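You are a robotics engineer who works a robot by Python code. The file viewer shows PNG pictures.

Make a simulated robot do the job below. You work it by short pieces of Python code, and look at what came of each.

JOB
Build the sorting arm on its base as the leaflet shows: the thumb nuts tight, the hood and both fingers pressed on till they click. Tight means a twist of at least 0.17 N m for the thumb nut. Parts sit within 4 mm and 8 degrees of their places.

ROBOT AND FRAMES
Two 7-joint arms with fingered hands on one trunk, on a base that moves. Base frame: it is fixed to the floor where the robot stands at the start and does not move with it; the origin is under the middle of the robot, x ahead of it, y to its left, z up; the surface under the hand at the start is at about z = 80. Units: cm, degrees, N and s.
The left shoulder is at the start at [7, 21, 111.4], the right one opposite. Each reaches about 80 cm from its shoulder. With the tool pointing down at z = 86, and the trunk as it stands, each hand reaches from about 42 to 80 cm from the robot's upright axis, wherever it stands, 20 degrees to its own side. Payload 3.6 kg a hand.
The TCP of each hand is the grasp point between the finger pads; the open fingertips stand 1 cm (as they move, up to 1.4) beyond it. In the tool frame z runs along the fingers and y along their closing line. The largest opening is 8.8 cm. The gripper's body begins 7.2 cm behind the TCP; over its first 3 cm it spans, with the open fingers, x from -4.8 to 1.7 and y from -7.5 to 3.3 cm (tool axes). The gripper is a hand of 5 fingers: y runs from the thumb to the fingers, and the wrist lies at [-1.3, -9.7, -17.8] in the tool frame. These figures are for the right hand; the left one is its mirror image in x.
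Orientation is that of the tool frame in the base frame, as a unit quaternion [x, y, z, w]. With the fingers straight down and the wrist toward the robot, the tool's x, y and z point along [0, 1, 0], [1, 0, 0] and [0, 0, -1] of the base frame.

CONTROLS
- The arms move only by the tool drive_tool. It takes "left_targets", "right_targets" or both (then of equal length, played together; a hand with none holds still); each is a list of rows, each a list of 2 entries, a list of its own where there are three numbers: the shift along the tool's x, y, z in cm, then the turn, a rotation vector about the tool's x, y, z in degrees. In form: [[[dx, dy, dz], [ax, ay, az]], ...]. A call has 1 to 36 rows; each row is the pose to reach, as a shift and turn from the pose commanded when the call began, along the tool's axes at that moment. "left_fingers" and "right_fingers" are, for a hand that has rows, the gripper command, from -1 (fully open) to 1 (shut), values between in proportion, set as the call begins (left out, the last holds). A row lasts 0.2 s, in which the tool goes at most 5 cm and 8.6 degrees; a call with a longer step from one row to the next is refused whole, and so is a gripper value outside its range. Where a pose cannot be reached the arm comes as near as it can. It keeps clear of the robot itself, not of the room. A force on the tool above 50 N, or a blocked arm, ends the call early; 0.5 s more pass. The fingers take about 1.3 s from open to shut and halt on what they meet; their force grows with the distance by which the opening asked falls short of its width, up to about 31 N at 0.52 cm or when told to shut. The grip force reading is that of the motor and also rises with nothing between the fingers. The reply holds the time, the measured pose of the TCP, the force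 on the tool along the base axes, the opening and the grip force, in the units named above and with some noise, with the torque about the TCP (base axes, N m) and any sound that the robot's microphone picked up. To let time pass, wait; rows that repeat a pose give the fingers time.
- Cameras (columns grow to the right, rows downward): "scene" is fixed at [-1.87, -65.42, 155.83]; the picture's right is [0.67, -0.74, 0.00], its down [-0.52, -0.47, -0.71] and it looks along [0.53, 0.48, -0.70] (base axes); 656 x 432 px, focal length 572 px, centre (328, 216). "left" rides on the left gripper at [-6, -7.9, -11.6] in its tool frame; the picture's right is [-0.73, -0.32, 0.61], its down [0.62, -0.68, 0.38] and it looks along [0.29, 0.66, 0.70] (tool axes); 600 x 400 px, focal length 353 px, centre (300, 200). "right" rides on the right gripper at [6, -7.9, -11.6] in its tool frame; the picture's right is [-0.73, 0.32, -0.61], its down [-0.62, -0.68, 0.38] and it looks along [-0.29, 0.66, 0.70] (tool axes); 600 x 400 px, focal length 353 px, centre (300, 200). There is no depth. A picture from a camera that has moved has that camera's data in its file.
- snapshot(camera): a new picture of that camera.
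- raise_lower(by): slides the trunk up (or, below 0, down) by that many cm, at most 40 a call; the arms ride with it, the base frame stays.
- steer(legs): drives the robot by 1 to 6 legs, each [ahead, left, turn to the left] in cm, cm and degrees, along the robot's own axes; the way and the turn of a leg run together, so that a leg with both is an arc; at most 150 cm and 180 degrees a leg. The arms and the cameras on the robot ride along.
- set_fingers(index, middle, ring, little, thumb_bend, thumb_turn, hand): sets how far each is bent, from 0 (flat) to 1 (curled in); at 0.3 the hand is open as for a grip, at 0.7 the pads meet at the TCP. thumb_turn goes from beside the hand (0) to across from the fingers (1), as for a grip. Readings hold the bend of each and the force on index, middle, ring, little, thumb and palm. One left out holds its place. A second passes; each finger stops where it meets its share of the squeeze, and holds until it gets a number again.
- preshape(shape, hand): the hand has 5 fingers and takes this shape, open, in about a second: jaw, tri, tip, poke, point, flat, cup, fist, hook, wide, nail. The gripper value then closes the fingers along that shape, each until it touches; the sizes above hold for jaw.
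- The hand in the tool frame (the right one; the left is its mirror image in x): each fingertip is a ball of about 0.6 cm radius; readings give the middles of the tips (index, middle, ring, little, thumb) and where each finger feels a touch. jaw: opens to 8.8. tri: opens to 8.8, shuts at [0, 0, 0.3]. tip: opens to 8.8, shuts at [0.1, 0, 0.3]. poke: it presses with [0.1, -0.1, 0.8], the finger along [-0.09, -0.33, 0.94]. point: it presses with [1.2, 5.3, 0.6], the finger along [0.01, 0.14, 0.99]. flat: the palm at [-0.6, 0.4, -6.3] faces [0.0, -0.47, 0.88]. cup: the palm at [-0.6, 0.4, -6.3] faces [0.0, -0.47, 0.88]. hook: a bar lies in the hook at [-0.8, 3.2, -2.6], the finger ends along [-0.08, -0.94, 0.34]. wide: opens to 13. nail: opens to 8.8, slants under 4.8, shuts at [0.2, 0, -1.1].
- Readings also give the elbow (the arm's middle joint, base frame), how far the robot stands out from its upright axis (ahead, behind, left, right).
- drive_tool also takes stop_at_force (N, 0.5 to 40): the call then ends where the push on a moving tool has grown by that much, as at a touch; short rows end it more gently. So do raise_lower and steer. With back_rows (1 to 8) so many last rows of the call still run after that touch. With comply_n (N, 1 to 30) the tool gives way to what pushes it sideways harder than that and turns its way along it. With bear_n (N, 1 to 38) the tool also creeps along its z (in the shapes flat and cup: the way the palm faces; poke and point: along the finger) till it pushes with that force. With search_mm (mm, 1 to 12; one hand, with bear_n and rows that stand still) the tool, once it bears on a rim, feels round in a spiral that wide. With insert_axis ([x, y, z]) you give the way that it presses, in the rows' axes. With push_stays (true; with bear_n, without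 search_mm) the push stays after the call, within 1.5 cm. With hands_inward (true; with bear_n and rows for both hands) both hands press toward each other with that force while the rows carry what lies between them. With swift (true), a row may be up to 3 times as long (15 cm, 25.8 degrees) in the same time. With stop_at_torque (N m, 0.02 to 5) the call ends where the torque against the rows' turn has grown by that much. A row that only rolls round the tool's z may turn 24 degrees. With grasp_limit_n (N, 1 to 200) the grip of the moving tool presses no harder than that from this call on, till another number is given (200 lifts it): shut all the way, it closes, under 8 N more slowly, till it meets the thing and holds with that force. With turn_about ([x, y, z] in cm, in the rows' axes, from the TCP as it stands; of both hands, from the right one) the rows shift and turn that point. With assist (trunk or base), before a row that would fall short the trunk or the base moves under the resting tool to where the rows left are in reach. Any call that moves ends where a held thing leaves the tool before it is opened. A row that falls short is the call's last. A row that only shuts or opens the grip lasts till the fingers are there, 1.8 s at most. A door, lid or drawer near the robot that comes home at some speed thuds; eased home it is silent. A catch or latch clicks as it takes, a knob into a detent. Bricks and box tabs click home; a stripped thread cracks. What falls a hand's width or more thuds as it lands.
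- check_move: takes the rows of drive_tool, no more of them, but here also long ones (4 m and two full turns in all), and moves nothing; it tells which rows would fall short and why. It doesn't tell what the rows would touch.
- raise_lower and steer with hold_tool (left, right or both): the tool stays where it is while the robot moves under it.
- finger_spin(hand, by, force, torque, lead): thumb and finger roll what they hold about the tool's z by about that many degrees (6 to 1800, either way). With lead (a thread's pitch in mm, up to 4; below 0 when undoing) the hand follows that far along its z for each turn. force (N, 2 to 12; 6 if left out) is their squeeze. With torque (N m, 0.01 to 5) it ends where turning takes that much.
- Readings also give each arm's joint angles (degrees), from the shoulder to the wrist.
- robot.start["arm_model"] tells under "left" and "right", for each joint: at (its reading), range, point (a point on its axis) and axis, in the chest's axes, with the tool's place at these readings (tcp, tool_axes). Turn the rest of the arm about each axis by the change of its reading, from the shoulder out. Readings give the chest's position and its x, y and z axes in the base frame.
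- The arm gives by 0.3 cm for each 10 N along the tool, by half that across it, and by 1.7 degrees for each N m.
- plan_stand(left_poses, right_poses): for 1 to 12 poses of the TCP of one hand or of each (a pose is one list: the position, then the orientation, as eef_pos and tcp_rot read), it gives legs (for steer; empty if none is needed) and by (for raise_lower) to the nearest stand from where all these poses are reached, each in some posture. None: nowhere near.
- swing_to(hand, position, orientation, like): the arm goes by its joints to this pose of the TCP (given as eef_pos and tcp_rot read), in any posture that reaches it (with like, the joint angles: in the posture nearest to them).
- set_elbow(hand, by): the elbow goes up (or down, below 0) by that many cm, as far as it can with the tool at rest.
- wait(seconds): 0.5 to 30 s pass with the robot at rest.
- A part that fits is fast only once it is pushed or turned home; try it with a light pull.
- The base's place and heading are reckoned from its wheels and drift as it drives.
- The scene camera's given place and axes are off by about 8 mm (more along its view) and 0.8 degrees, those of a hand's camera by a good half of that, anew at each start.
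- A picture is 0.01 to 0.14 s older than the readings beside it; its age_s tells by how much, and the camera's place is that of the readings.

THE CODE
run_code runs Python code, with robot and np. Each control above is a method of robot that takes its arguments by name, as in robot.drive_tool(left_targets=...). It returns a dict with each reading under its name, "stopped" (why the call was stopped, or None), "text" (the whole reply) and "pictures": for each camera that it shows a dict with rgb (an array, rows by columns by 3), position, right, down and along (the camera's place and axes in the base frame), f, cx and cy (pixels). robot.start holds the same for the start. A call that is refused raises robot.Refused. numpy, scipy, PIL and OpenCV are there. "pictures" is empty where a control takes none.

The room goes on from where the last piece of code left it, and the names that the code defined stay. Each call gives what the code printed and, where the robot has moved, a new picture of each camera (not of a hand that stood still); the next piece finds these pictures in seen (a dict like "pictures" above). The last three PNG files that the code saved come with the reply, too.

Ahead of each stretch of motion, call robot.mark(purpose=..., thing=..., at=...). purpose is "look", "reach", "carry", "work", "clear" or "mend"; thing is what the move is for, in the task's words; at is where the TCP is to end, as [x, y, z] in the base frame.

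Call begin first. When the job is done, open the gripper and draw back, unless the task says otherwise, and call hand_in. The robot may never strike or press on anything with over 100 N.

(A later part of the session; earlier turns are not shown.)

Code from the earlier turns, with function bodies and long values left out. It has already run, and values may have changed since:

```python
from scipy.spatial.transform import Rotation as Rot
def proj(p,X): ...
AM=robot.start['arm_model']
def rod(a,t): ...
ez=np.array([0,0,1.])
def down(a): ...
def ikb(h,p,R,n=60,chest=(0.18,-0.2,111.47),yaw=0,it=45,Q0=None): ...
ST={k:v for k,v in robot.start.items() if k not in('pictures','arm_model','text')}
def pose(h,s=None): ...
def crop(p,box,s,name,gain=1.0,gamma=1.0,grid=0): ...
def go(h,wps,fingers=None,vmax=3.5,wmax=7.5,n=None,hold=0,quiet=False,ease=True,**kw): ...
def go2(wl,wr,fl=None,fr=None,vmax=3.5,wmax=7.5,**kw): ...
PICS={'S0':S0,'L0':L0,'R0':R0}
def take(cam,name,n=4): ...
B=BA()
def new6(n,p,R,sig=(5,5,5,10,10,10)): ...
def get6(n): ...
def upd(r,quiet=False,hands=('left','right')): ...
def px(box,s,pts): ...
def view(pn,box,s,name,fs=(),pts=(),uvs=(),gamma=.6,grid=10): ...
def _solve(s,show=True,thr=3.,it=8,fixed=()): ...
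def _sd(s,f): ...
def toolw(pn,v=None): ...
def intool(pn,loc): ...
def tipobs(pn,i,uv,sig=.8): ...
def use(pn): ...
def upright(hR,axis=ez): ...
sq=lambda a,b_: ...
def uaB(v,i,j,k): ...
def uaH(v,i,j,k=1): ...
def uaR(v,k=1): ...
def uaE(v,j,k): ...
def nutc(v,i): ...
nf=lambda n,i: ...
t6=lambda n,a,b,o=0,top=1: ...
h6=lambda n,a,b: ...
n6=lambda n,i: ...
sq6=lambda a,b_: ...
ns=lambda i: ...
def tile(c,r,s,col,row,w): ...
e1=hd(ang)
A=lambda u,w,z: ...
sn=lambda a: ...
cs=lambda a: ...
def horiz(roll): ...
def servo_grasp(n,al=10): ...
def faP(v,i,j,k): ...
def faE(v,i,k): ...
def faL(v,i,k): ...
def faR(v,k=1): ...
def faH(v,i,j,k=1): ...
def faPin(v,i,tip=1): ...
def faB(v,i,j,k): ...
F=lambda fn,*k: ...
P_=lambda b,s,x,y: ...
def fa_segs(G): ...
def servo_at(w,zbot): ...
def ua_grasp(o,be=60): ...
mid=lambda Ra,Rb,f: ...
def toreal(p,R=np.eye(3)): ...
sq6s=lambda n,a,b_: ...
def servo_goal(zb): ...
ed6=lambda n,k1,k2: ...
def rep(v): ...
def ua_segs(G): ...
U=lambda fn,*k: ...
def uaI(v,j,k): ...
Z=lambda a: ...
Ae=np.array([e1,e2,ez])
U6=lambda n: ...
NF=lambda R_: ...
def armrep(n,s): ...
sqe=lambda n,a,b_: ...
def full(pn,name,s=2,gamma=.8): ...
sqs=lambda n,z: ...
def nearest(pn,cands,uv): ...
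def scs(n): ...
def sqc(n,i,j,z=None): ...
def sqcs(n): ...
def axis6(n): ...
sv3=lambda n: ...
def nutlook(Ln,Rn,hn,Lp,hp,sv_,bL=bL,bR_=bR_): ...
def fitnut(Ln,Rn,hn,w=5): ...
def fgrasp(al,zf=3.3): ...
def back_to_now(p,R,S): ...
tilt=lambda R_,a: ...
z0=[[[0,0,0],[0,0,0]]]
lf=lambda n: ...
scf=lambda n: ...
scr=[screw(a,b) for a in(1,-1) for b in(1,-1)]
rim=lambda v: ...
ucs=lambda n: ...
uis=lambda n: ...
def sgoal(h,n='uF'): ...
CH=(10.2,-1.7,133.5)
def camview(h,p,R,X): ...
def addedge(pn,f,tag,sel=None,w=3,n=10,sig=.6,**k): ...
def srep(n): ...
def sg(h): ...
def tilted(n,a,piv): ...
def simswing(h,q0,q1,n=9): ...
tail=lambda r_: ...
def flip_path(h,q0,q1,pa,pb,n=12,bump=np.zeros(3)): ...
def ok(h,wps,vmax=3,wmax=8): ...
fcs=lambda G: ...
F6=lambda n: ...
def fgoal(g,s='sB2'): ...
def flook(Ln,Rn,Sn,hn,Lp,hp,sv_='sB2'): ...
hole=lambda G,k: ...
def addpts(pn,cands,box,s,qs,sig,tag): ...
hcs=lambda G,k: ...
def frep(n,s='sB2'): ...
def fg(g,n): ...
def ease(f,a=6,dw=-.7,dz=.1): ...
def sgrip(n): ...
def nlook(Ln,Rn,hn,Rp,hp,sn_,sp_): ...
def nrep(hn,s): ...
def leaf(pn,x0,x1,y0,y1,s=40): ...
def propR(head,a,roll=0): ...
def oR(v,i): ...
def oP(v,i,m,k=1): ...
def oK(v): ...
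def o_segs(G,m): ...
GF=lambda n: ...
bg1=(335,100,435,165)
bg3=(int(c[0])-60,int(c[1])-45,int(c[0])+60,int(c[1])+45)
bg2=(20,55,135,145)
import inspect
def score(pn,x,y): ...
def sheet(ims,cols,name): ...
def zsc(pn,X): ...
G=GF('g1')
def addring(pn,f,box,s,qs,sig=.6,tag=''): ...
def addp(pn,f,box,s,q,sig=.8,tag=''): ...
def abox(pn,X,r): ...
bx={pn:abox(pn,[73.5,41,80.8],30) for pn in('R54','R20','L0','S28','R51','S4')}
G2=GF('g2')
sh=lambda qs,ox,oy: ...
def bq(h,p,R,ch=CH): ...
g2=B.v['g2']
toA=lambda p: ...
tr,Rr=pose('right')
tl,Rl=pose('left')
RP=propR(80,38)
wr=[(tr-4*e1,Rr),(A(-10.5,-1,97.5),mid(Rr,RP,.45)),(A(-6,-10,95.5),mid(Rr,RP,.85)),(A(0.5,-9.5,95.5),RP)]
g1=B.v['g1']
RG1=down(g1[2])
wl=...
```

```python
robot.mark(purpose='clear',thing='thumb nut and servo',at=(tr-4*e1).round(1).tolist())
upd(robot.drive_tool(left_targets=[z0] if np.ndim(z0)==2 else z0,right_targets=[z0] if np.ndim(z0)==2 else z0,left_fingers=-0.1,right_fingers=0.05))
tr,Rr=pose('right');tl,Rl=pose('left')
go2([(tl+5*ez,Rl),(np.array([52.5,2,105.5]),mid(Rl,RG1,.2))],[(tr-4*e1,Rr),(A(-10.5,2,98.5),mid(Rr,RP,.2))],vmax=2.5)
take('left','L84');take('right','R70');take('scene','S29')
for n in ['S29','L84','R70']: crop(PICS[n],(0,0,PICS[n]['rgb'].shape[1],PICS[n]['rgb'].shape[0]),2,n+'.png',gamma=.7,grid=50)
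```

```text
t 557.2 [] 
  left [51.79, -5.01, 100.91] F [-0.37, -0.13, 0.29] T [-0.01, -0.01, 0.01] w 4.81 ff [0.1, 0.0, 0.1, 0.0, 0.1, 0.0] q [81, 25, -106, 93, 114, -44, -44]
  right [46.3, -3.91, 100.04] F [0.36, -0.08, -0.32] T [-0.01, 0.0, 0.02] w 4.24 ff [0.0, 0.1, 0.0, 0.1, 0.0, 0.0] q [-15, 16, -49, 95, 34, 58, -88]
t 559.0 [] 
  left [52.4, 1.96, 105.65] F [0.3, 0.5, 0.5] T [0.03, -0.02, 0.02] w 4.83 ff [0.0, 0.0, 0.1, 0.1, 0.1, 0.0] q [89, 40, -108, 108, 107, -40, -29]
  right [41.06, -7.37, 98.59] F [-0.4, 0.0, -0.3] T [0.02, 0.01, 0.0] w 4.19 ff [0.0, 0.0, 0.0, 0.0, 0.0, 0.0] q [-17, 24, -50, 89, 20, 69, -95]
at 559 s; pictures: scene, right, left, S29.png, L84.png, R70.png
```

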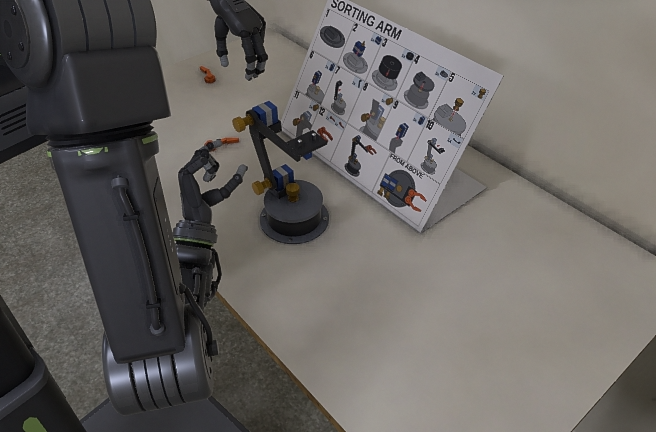

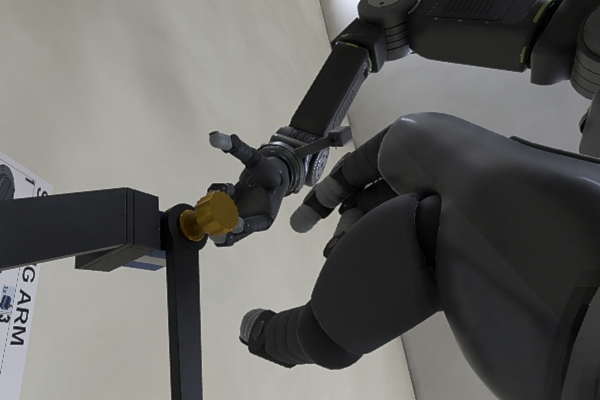

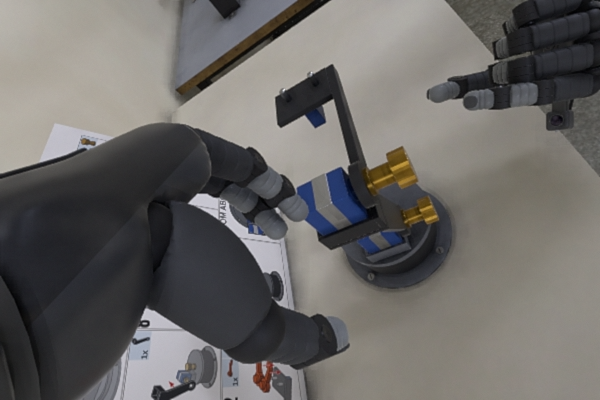

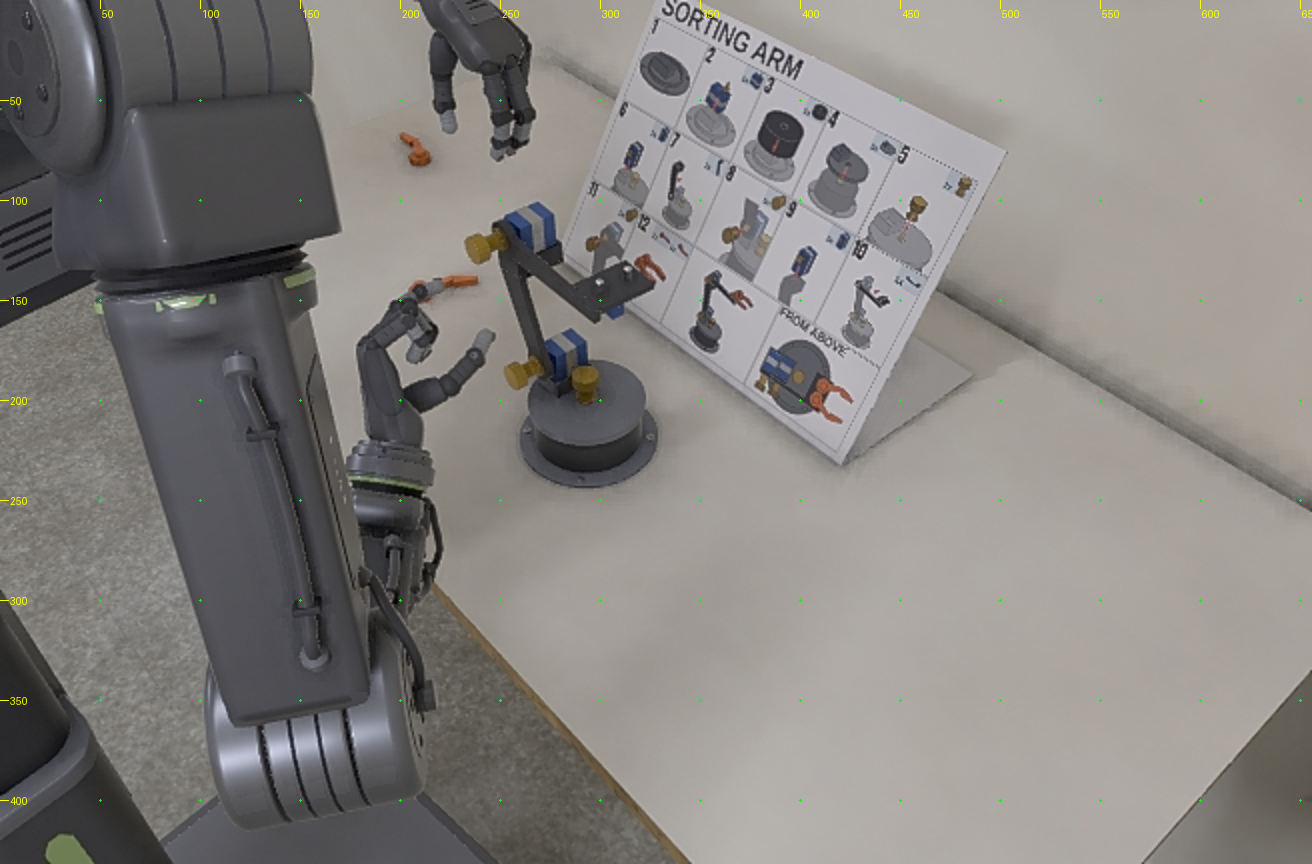

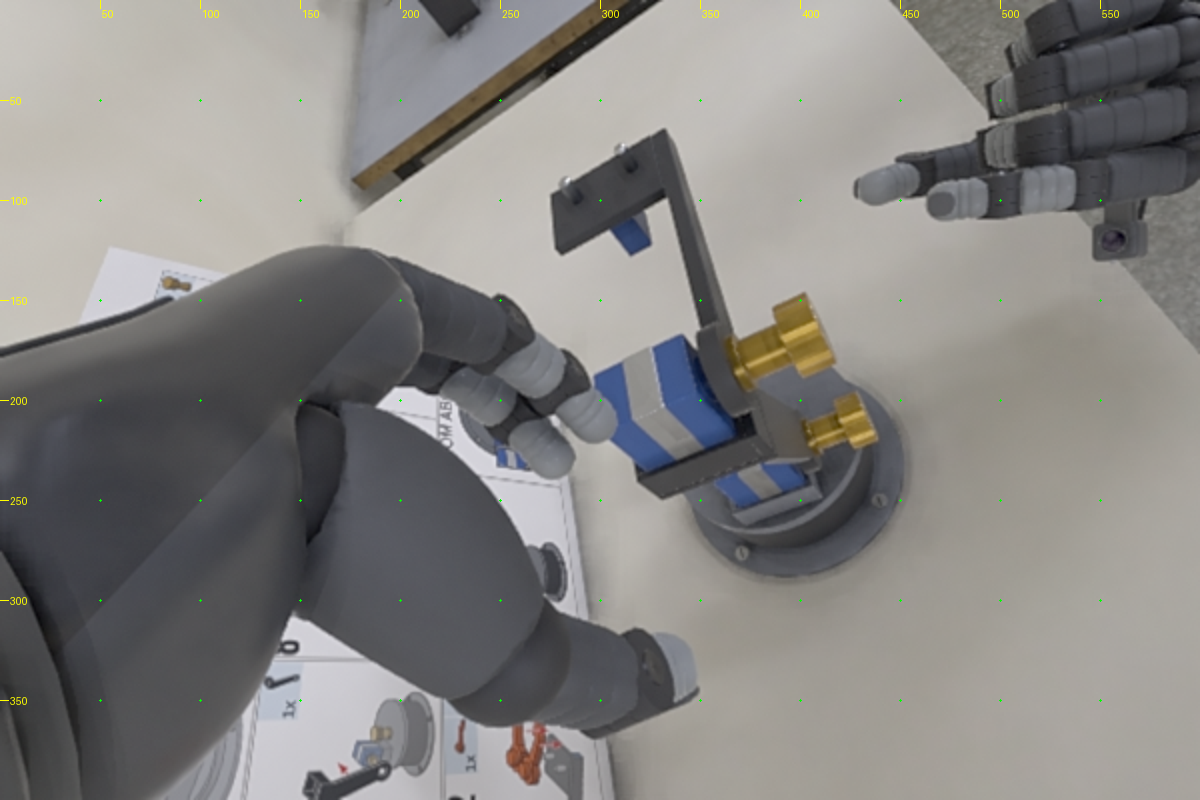

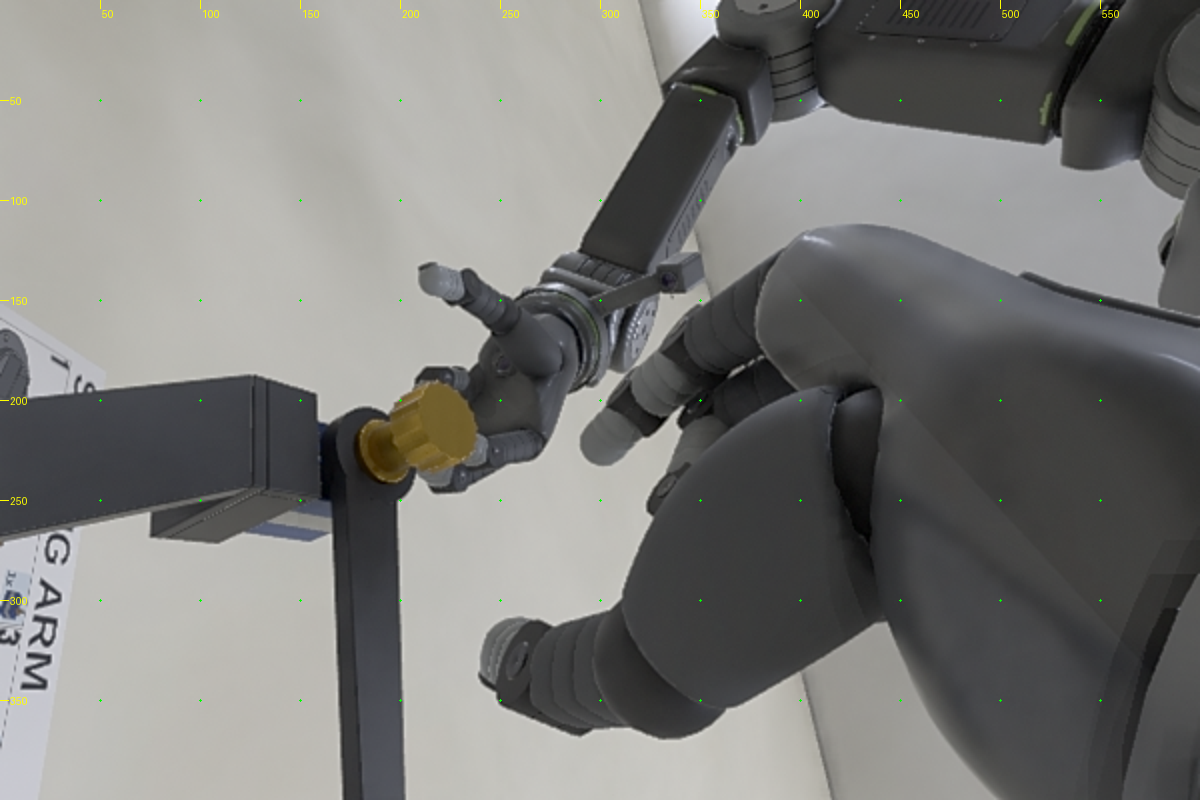

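```python
robot.mark(purpose='reach',thing='first finger',at=[round(g1[0],1),round(g1[1],1),81.8])
upd(robot.preshape(shape='tip',hand='left'),hands=('left',));upd(robot.preshape(shape='poke',hand='right'),hands=('right',))
print(ST['right_fingertips'],ST['left_fingertips'])
tr,Rr=pose('right');tl,Rl=pose('left')
wr=[(A(-10,-3,97),mid(Rr,RP,.35)),(A(-6,-10,95.5),mid(Rr,RP,.8)),(A(0.5,-9.5,95.5),RP)]
wl=[(np.array([53.3,9,102.]),mid(Rl,RG1,.35)),(np.array([54.3,16,92.]),mid(Rl,RG1,.9)),(np.array([g1[0],g1[1],84.2]),RG1)]
a,b=ok('right',wr,vmax=4),ok('left',wl,vmax=4);print(a,b)
if 'every' in a and 'every' in b:
    go2(wl,wr,fl=0.15)
    take('left','L85');take('right','R71');take('scene','S30')
    print(ST['right_fingertips'],ST['left_fingertips'])
    view('L85',(200,150,400,330),7,'a.png',fs=o_segs(GF('g1'),1))
    gp,gR=fgoal(0,'sB4');new6('F1',gp,gR,sig=(.5,.5,.5,6,6,6))
    view('R71',(130,230,330,400),7,'b.png',fs=fa_segs(F6('F1')));view('L84',(260,50,400,200),9,'c.png',fs=fa_segs(F6('F1')))
```

```text
t 559.9 [] 
  left [52.39, 1.95, 105.66] F [0.3, 0.2, 0.3] T [0.0, 0.03, 0.03] w 7.65 ff [0.0, 0.1, 0.1, 0.0, 0.0, 0.0] q [89, 40, -108, 108, 107, -40, -29]
t 561.5 [] 
  right [41.07, -7.38, 98.56] F [0.2, 0.6, 0.4] T [-0.05, -0.01, -0.01] w 0.02 ff [0.0, 0.0, 0.0, 0.1, 0.1, 0.0] q [-17, 24, -49, 89, 20, 69, -95]
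[[0.24, 0.23, 0.27], [-0.81, -0.39, -3.75], [-2.14, -0.6, -4.03], [-3.25, -0.68, -4.56], [1.2, 0.22, -3.15]] [[-0.1, 4.88, 0.22], [0.69, -0.32, -3.91], [2.07, -0.62, -4.57], [3.13, -0.75, -5.32], [-0.06, -5.01, 0.06]]
every row is in reach every row is in reach
t 565.2 [] 
  left [54.43, 17.28, 83.95] F [0.1, 0.4, -0.5] T [0.0, -0.01, -0.02] w 3.71 ff [0.0, 0.1, 0.1, 0.0, 0.0, 0.0] q [50, 53, -100, 98, 17, -26, 57]
  right [50.16, -20.56, 95.65] F [1.5, -0.5, 0.0] T [0.02, 0.03, 0.0] w 0.02 ff [0.0, 0.0, 0.0, 0.1, 0.1, 0.0] q [5, 46, -41, 73, -20, 64, -132]
[[0.22, 0.11, 0.29], [-0.79, -0.36, -3.85], [-2.14, -0.56, -4.57], [-3.1, -0.72, -5.24], [0.5, -0.32, -3.5]] [[-0.03, 2.52, 0.34], [0.69, -0.32, -3.91], [2.07, -0.62, -4.57], [3.13, -0.75, -5.32], [0.02, -2.45, 0.21]]
at 565 s; pictures: scene, right, left, a.png, b.png, c.png
```

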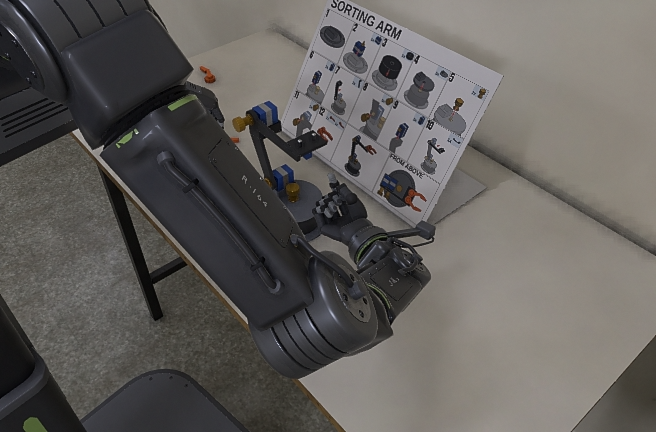

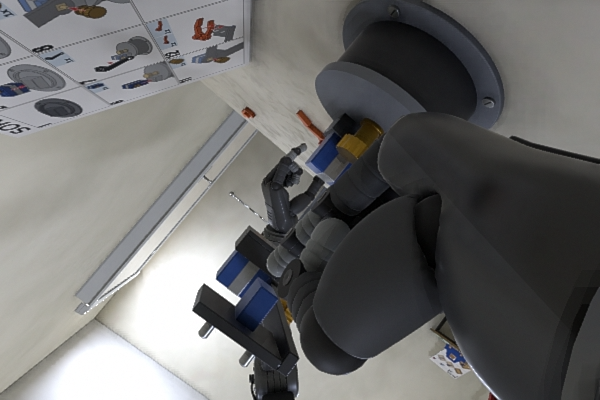

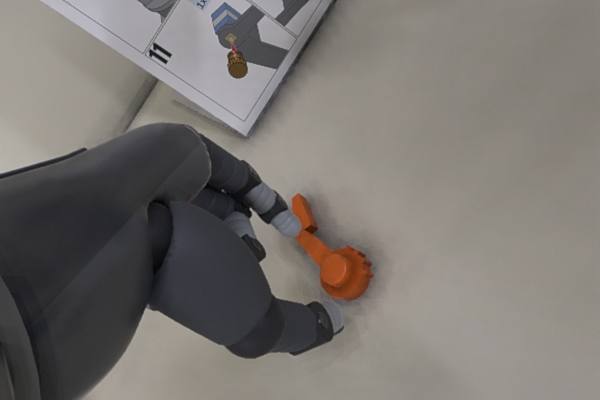

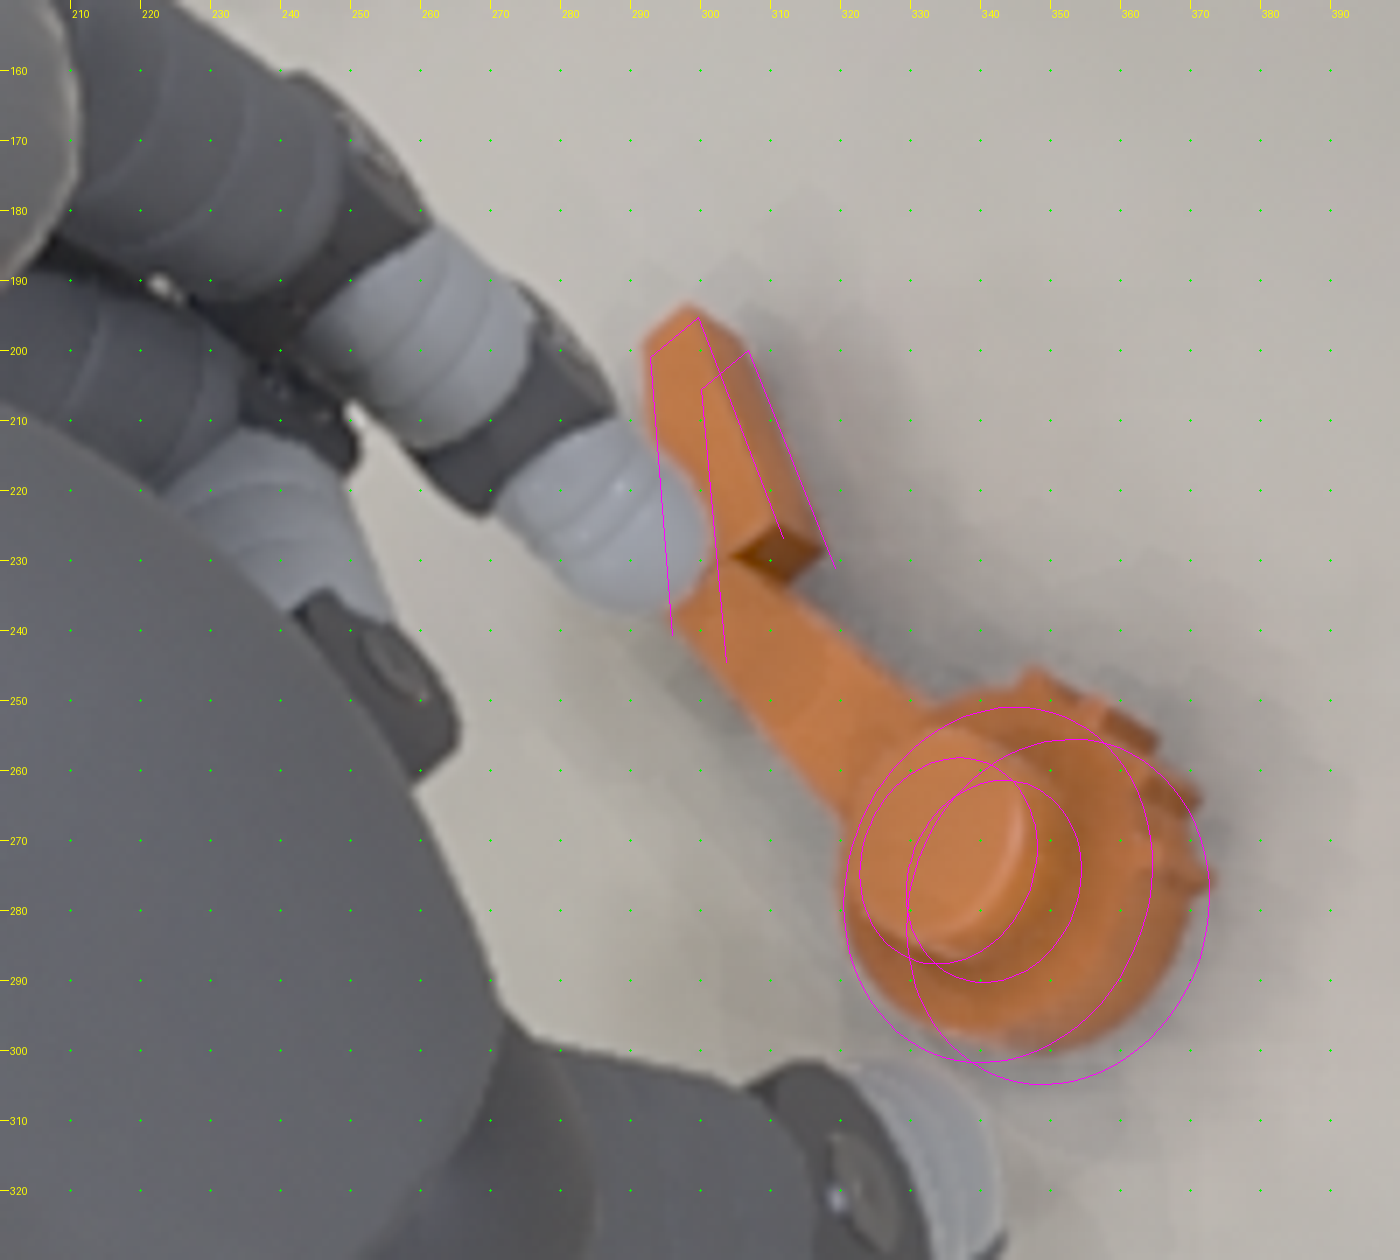

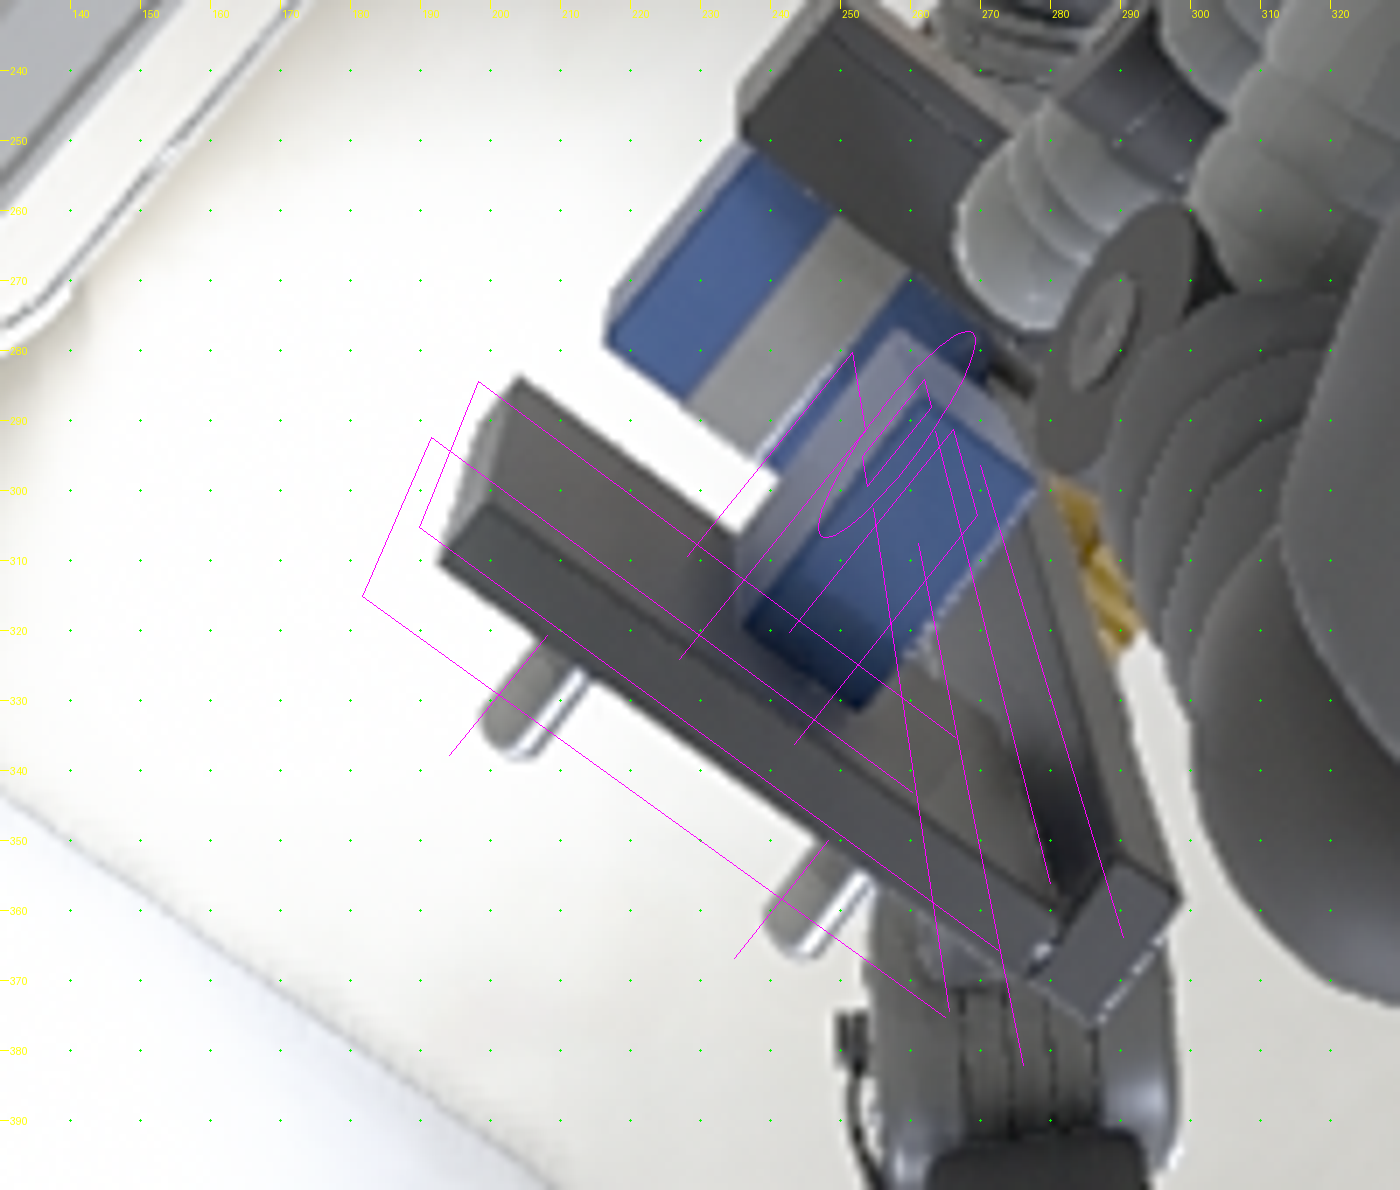

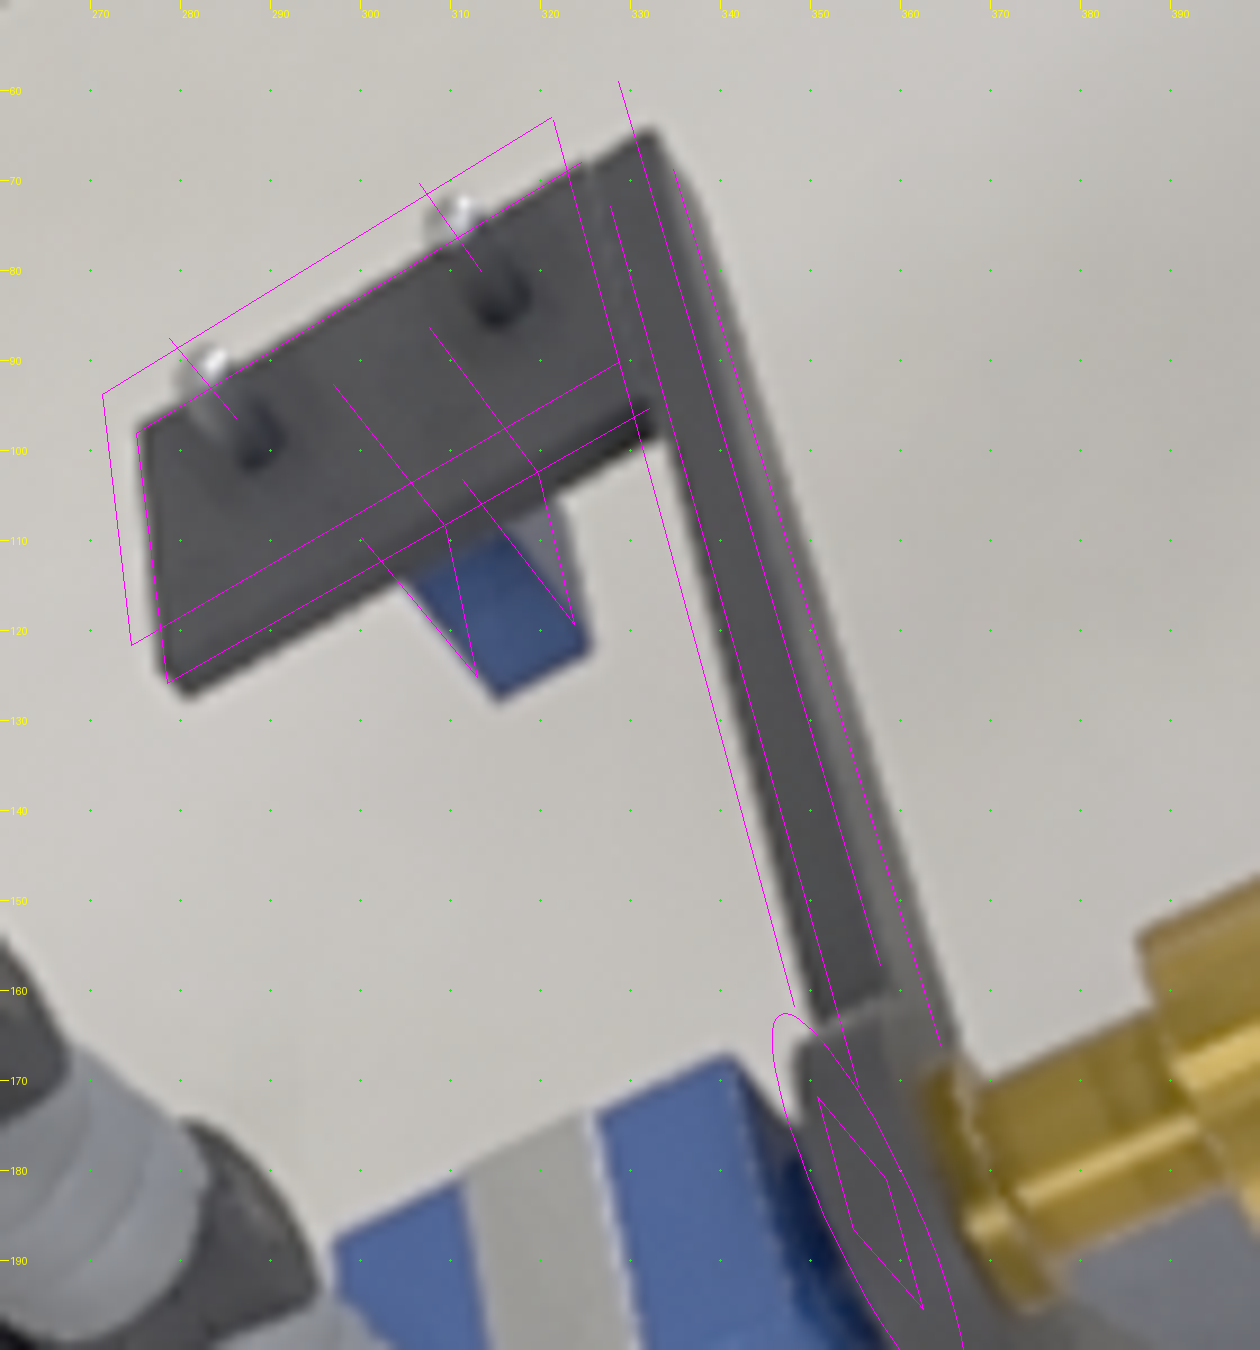

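```python
b85=(200,150,400,330);G=GF('g1')
addring('L85',G(oR,3),b85,7,[(855,895),(880,930),(925,946),(975,925),(1015,870),(1028,810),(1005,750),(955,725),(900,750)],tag='kt')
addring('L85',G(oR,0),b85,7,[(1040,1055),(1100,1038),(1150,998),(1185,930)],tag='hb')
addring('L85',G(oR,1),b85,7,[(838,880),(855,960),(900,1012),(950,700),(1000,686)],tag='ht')
for i,k,q in[(2,1,(690,300)),(3,1,(640,347)),(0,1,(668,620)),(1,1,(778,523)),(1,0,(828,548)),(2,0,(742,337))]: addp('L85',G(oP,i,1,k),b85,7,q,tag='oP%d%d'%(i,k))
def faPinC(v,i): return [v['fp'][3]-.21,v['fp'][0],v['fp'][1+i]]
F=F6('F1');b71=(130,230,330,400);b84=(260,50,400,200)
for f,q in[(F(faP,0,0,2),(520,375)),(F(faP,0,1,2),(482,503)),(F(faP,1,1,2),(437,565)),(F(faP,1,1,1),(1030,970)),(F(faE,-1,0),(1183,898)),(F(faE,-1,1),(1122,857)),(F(faE,1,0),(1097,1025)),(F(faPinC,1),(516,728)),(F(faPinC,0),(798,930))]: addp('R71',f,b71,7,q,.6,'F1')
for f,q in[(F(faP,1,1,2),(137,427)),(F(faP,1,0,2),(160,672)),(F(faP,0,0,2),(188,700)),(F(faP,1,0,1),(645,395)),(F(faP,0,0,1),(668,432)),(F(faE,1,0),(652,125)),(F(faPinC,1),(203,372)),(F(faPinC,0),(452,220))]: addp('L84',f,b84,9,q,.6,'F1')
B.solve(show=['g1','og','oa','F1','fa','fp'],thr=5)
view('R71',b71,7,'b.png',fs=fa_segs(F))
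sheet([view('R71',(370,0,520,130),5,None),view('L84',(350,220,470,310),6,None),view('S30',(235,90,345,180),7,None,fs=fa_segs(F)),view('S29',(235,90,345,180),7,None,fs=fa_segs(F))],2,'c.png')
view('L85',b85,6,'a.png',fs=o_segs(G,1))
```

```text
[<function flat.<locals>.f at 0x7f0fb1c82f20>, <function flat.<locals>.f at 0x7f0fb1d13a60>, <function flat.<locals>.f at 0x7f0fb1d12b60>, <function flat.<locals>.f at 0x7f0fb1d13560>]
g1 [ 54.53  17.17 -31.87] +- [0.05 0.05 0.42]
og [1.25 0.83 0.74 1.47] +- [0.01 0.03 0.01 0.02]
oa [3.56 1.68 3.63 0.41 6.15 0.29 0.89 0.75] +- [0.04 0.04 0.03 0.04 0.03 0.03 0.05 0.03]
F1 [ 48.83  -4.03 100.35   3.04  -1.17  -0.29] +- [0.11 0.11 0.12 0.47 0.29 0.43]
fa [12.73  9.02  0.02  0.59  5.85  0.56  0.68  1.49] +- [0.05 0.05 0.02 0.02 0.02 0.01 0.01 0.01]
fp [11.21  1.72  4.43  1.77] +- [0.05 0.01 0.01 0.02]
rms 0.72 [('R0', 'ua', [3.3, -2.2]), ('L40', 'hU', [3.1, 0.9]), ('L71', 'hF4', [5.1, -0.7])]
at 565 s; pictures: b.png, c.png, a.png
```

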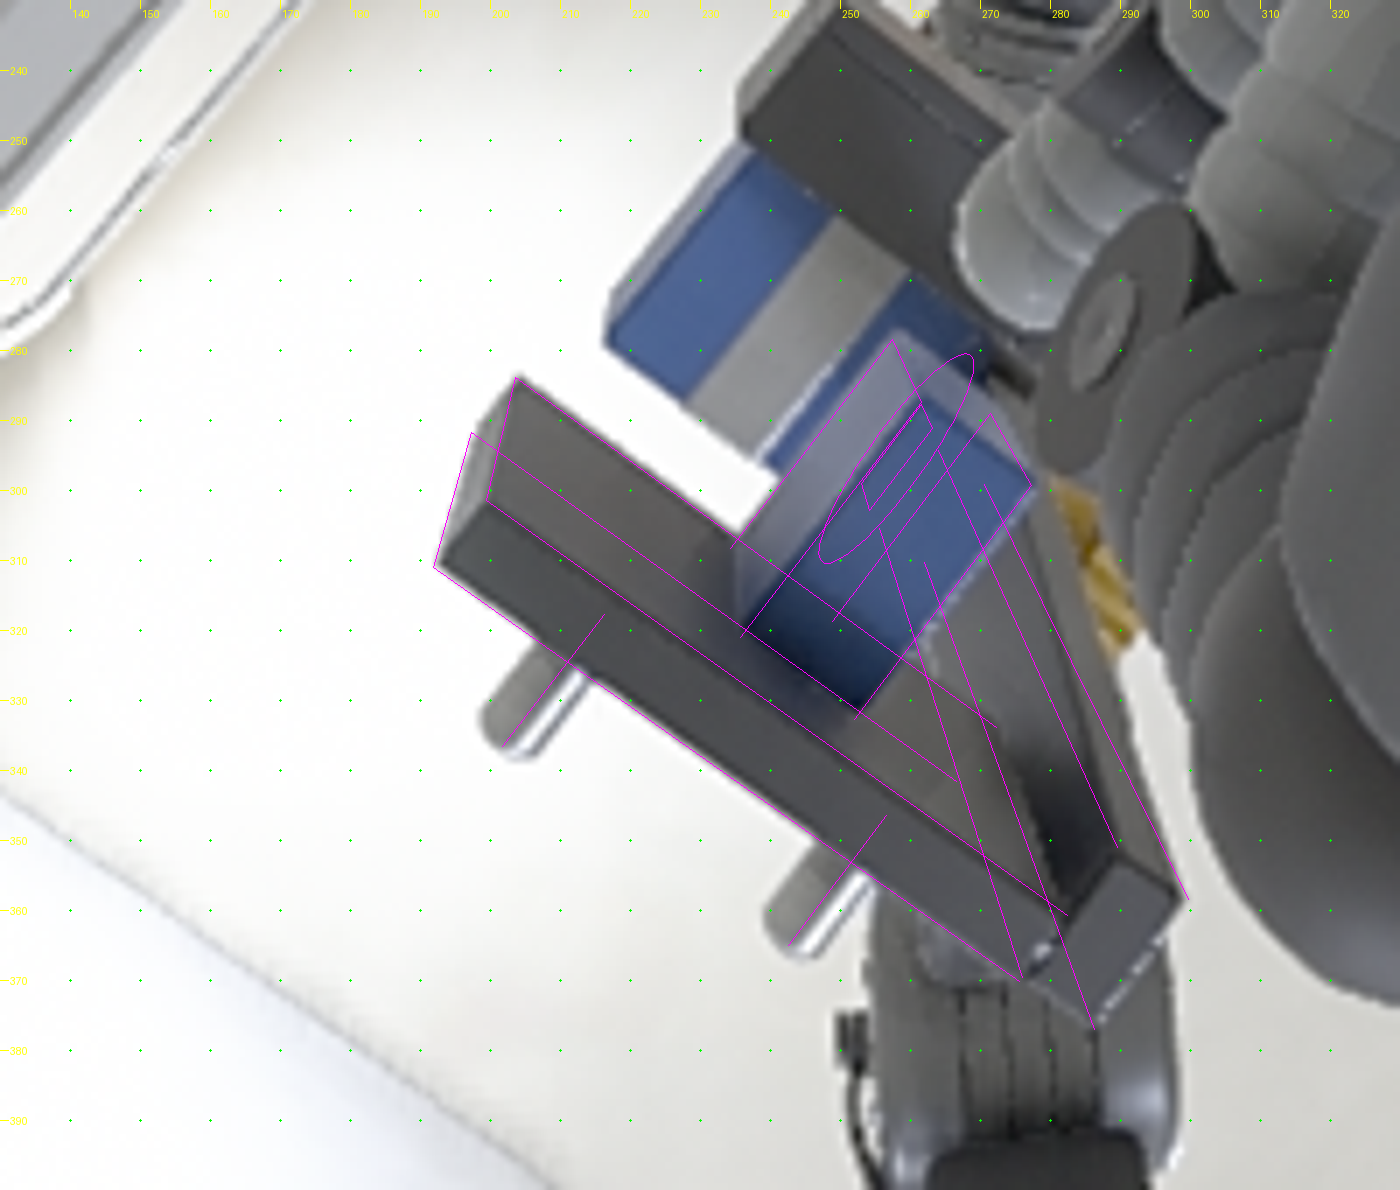

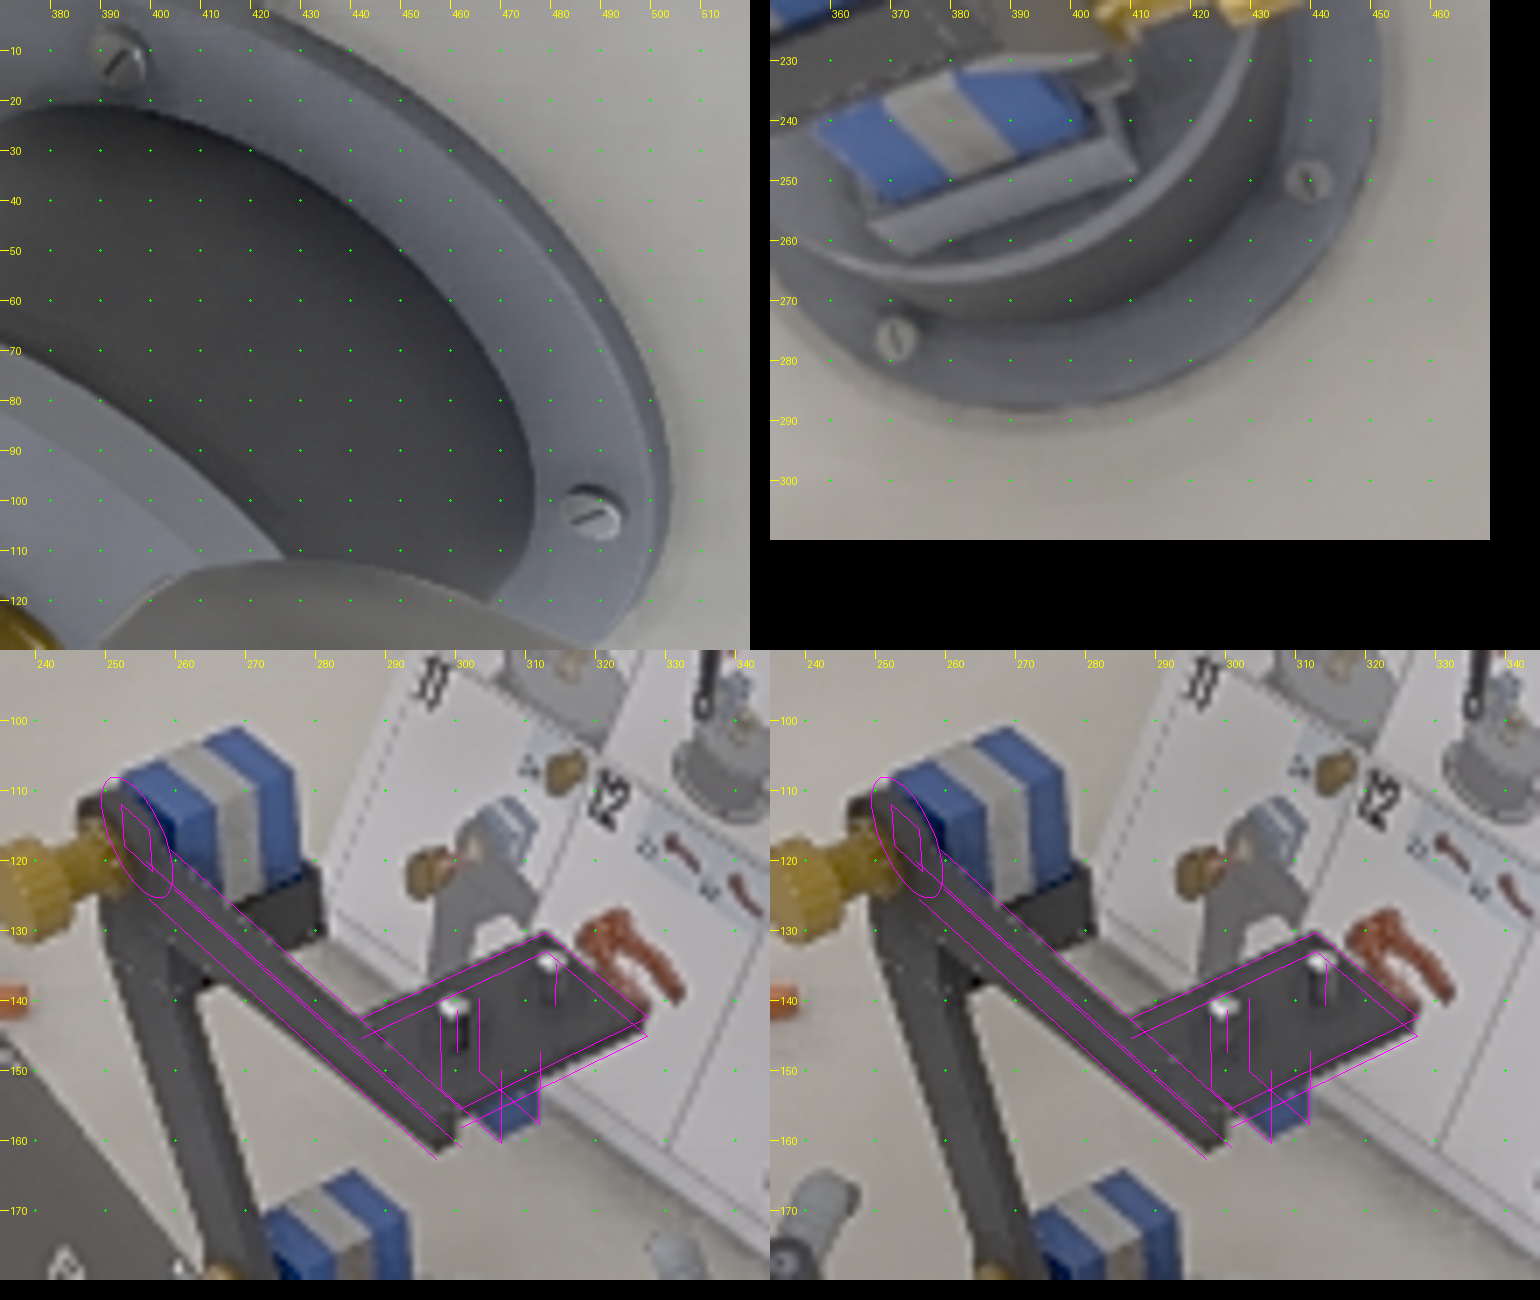

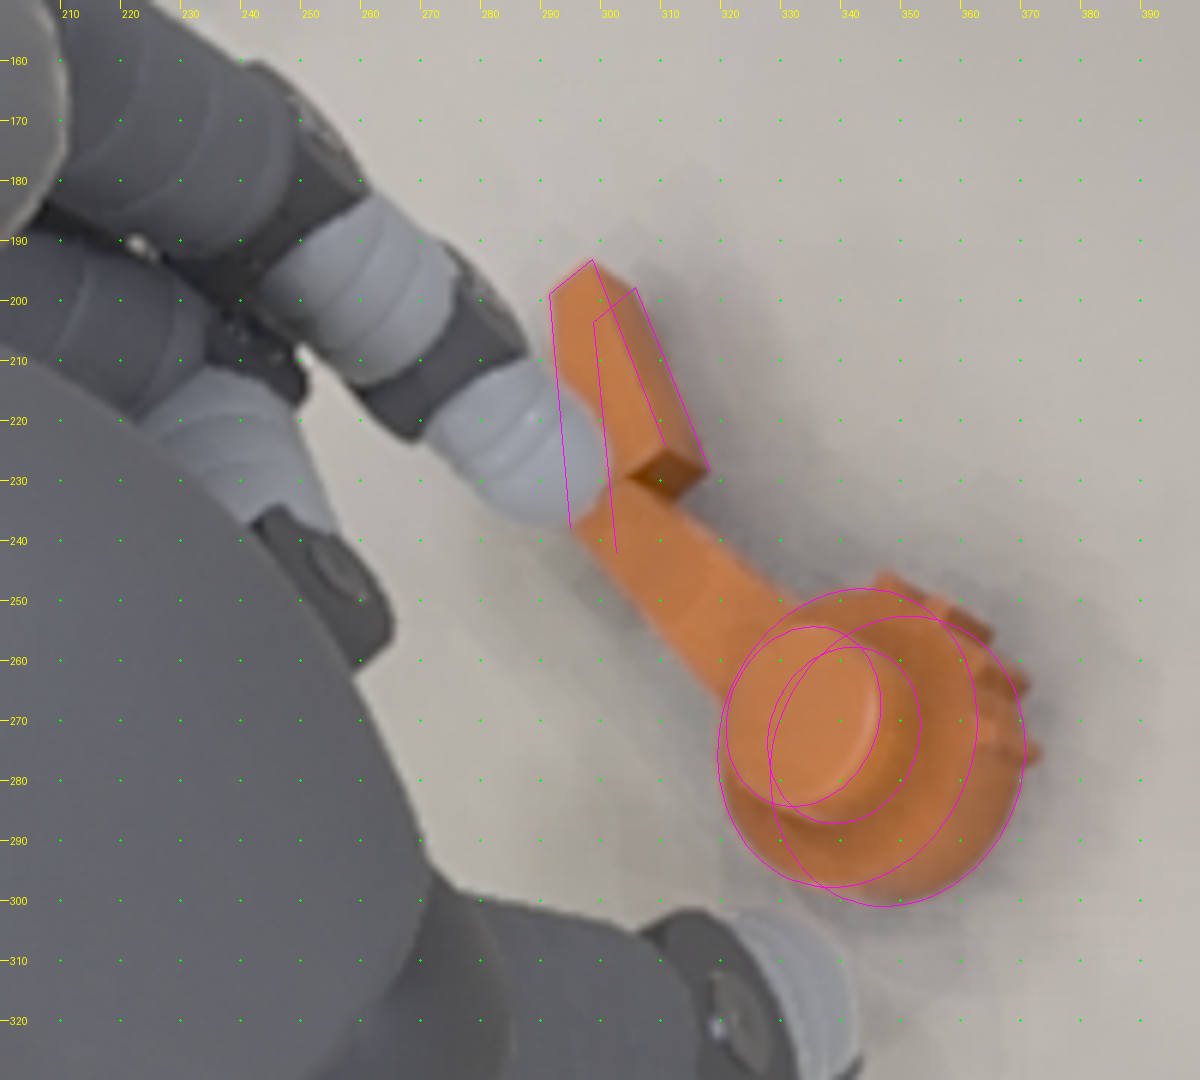

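```python
for pn,uv in[('R71',(394,12.3)),('R71',(488.3,103)),('L84',(371,276.5)),('L84',(439.8,250.3))]: B.add(pn,nearest(pn,scr,np.array(uv)),uv,.5,'scr')
bS=(235,90,345,180)
for f,q in[(F(faP,1,1,2),(649,366)),(F(faP,1,0,2),(545,281)),(F(faPinC,1),(553,312)),(F(faPinC,0),(454,358))]: addp('S30',f,bS,7,q,.6,'F1')
B.solve(show=['g1','F1'],thr=5)
def Frep(n):
    p,R=get6(n);F=F6(n)
    print(n,'pin tips',[toA(F(faPin,i)(B.v)).round(2).tolist() for i in(0,1)],'up axis',(Ae@R[:,0]).round(3),'fwd',(Ae@R[:,1]).round(3))
Frep('F1')
def pinchR(hdg): return down(hdg)@rod([1,0,0],np.radians(-3))
TM=np.array([0,.03,.23])
g1=B.v['g1'];RG1=pinchR(g1[2]+17);pk=lambda g,z,R:np.array([g[0],g[1],B.v['tz'][0]+z])-R@TM
t,R=use('L85');print(t)
wl=[(pk(g1,2.3,RG1),RG1)];print(ok('left',wl))
go('left',wl,fingers=0.5,vmax=.8,wmax=6,hold=1)
take('left','L86');print(ST['left_fingertips'],toolw('L86')[0],pk(g1,2.3,RG1))
view('L86',(220,150,420,330),6,'a.png',fs=o_segs(G,1))
```

```text
nearest 1 2.7
  nearest 3 1.7
  nearest 0 0.5
  nearest 2 0.5
g1 [ 54.52  17.18 -31.83] +- [0.05 0.05 0.41]
F1 [ 48.88  -3.96 100.4    2.98  -1.14  -0.31] +- [0.08 0.07 0.1  0.46 0.28 0.4 ]
rms 0.72 [('R0', 'ua', [3.3, -2.2]), ('L40', 'hU', [3.1, 0.9]), ('L71', 'hF4', [5.2, -0.7])]
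F1 pin tips [[-1.81, -4.86, 101.6], [0.89, -4.98, 101.62]] up axis [-0.01 -0.05  1.  ] fwd [-0.04 -1.   -0.05]
[54.4  17.64 83.9 ]
every row is in reach
t 566.8 [] 
  left [54.58, 16.94, 82.63] F [-0.1, -0.2, -0.2] T [0.02, 0.01, 0.02] w 1.98 ff [0.0, 0.0, 0.1, 0.0, 0.0, 0.0] q [36, 50, -86, 98, 1, -39, 75]
[[-0.12, 1.6, 0.29], [0.72, -0.31, -3.99], [2.03, -0.63, -4.67], [3.13, -0.75, -5.32], [0.04, -1.61, 0.19]] [54.54 17.34 82.63] [54.48 17.19 82.58]
at 567 s; pictures: scene, left, a.png
```

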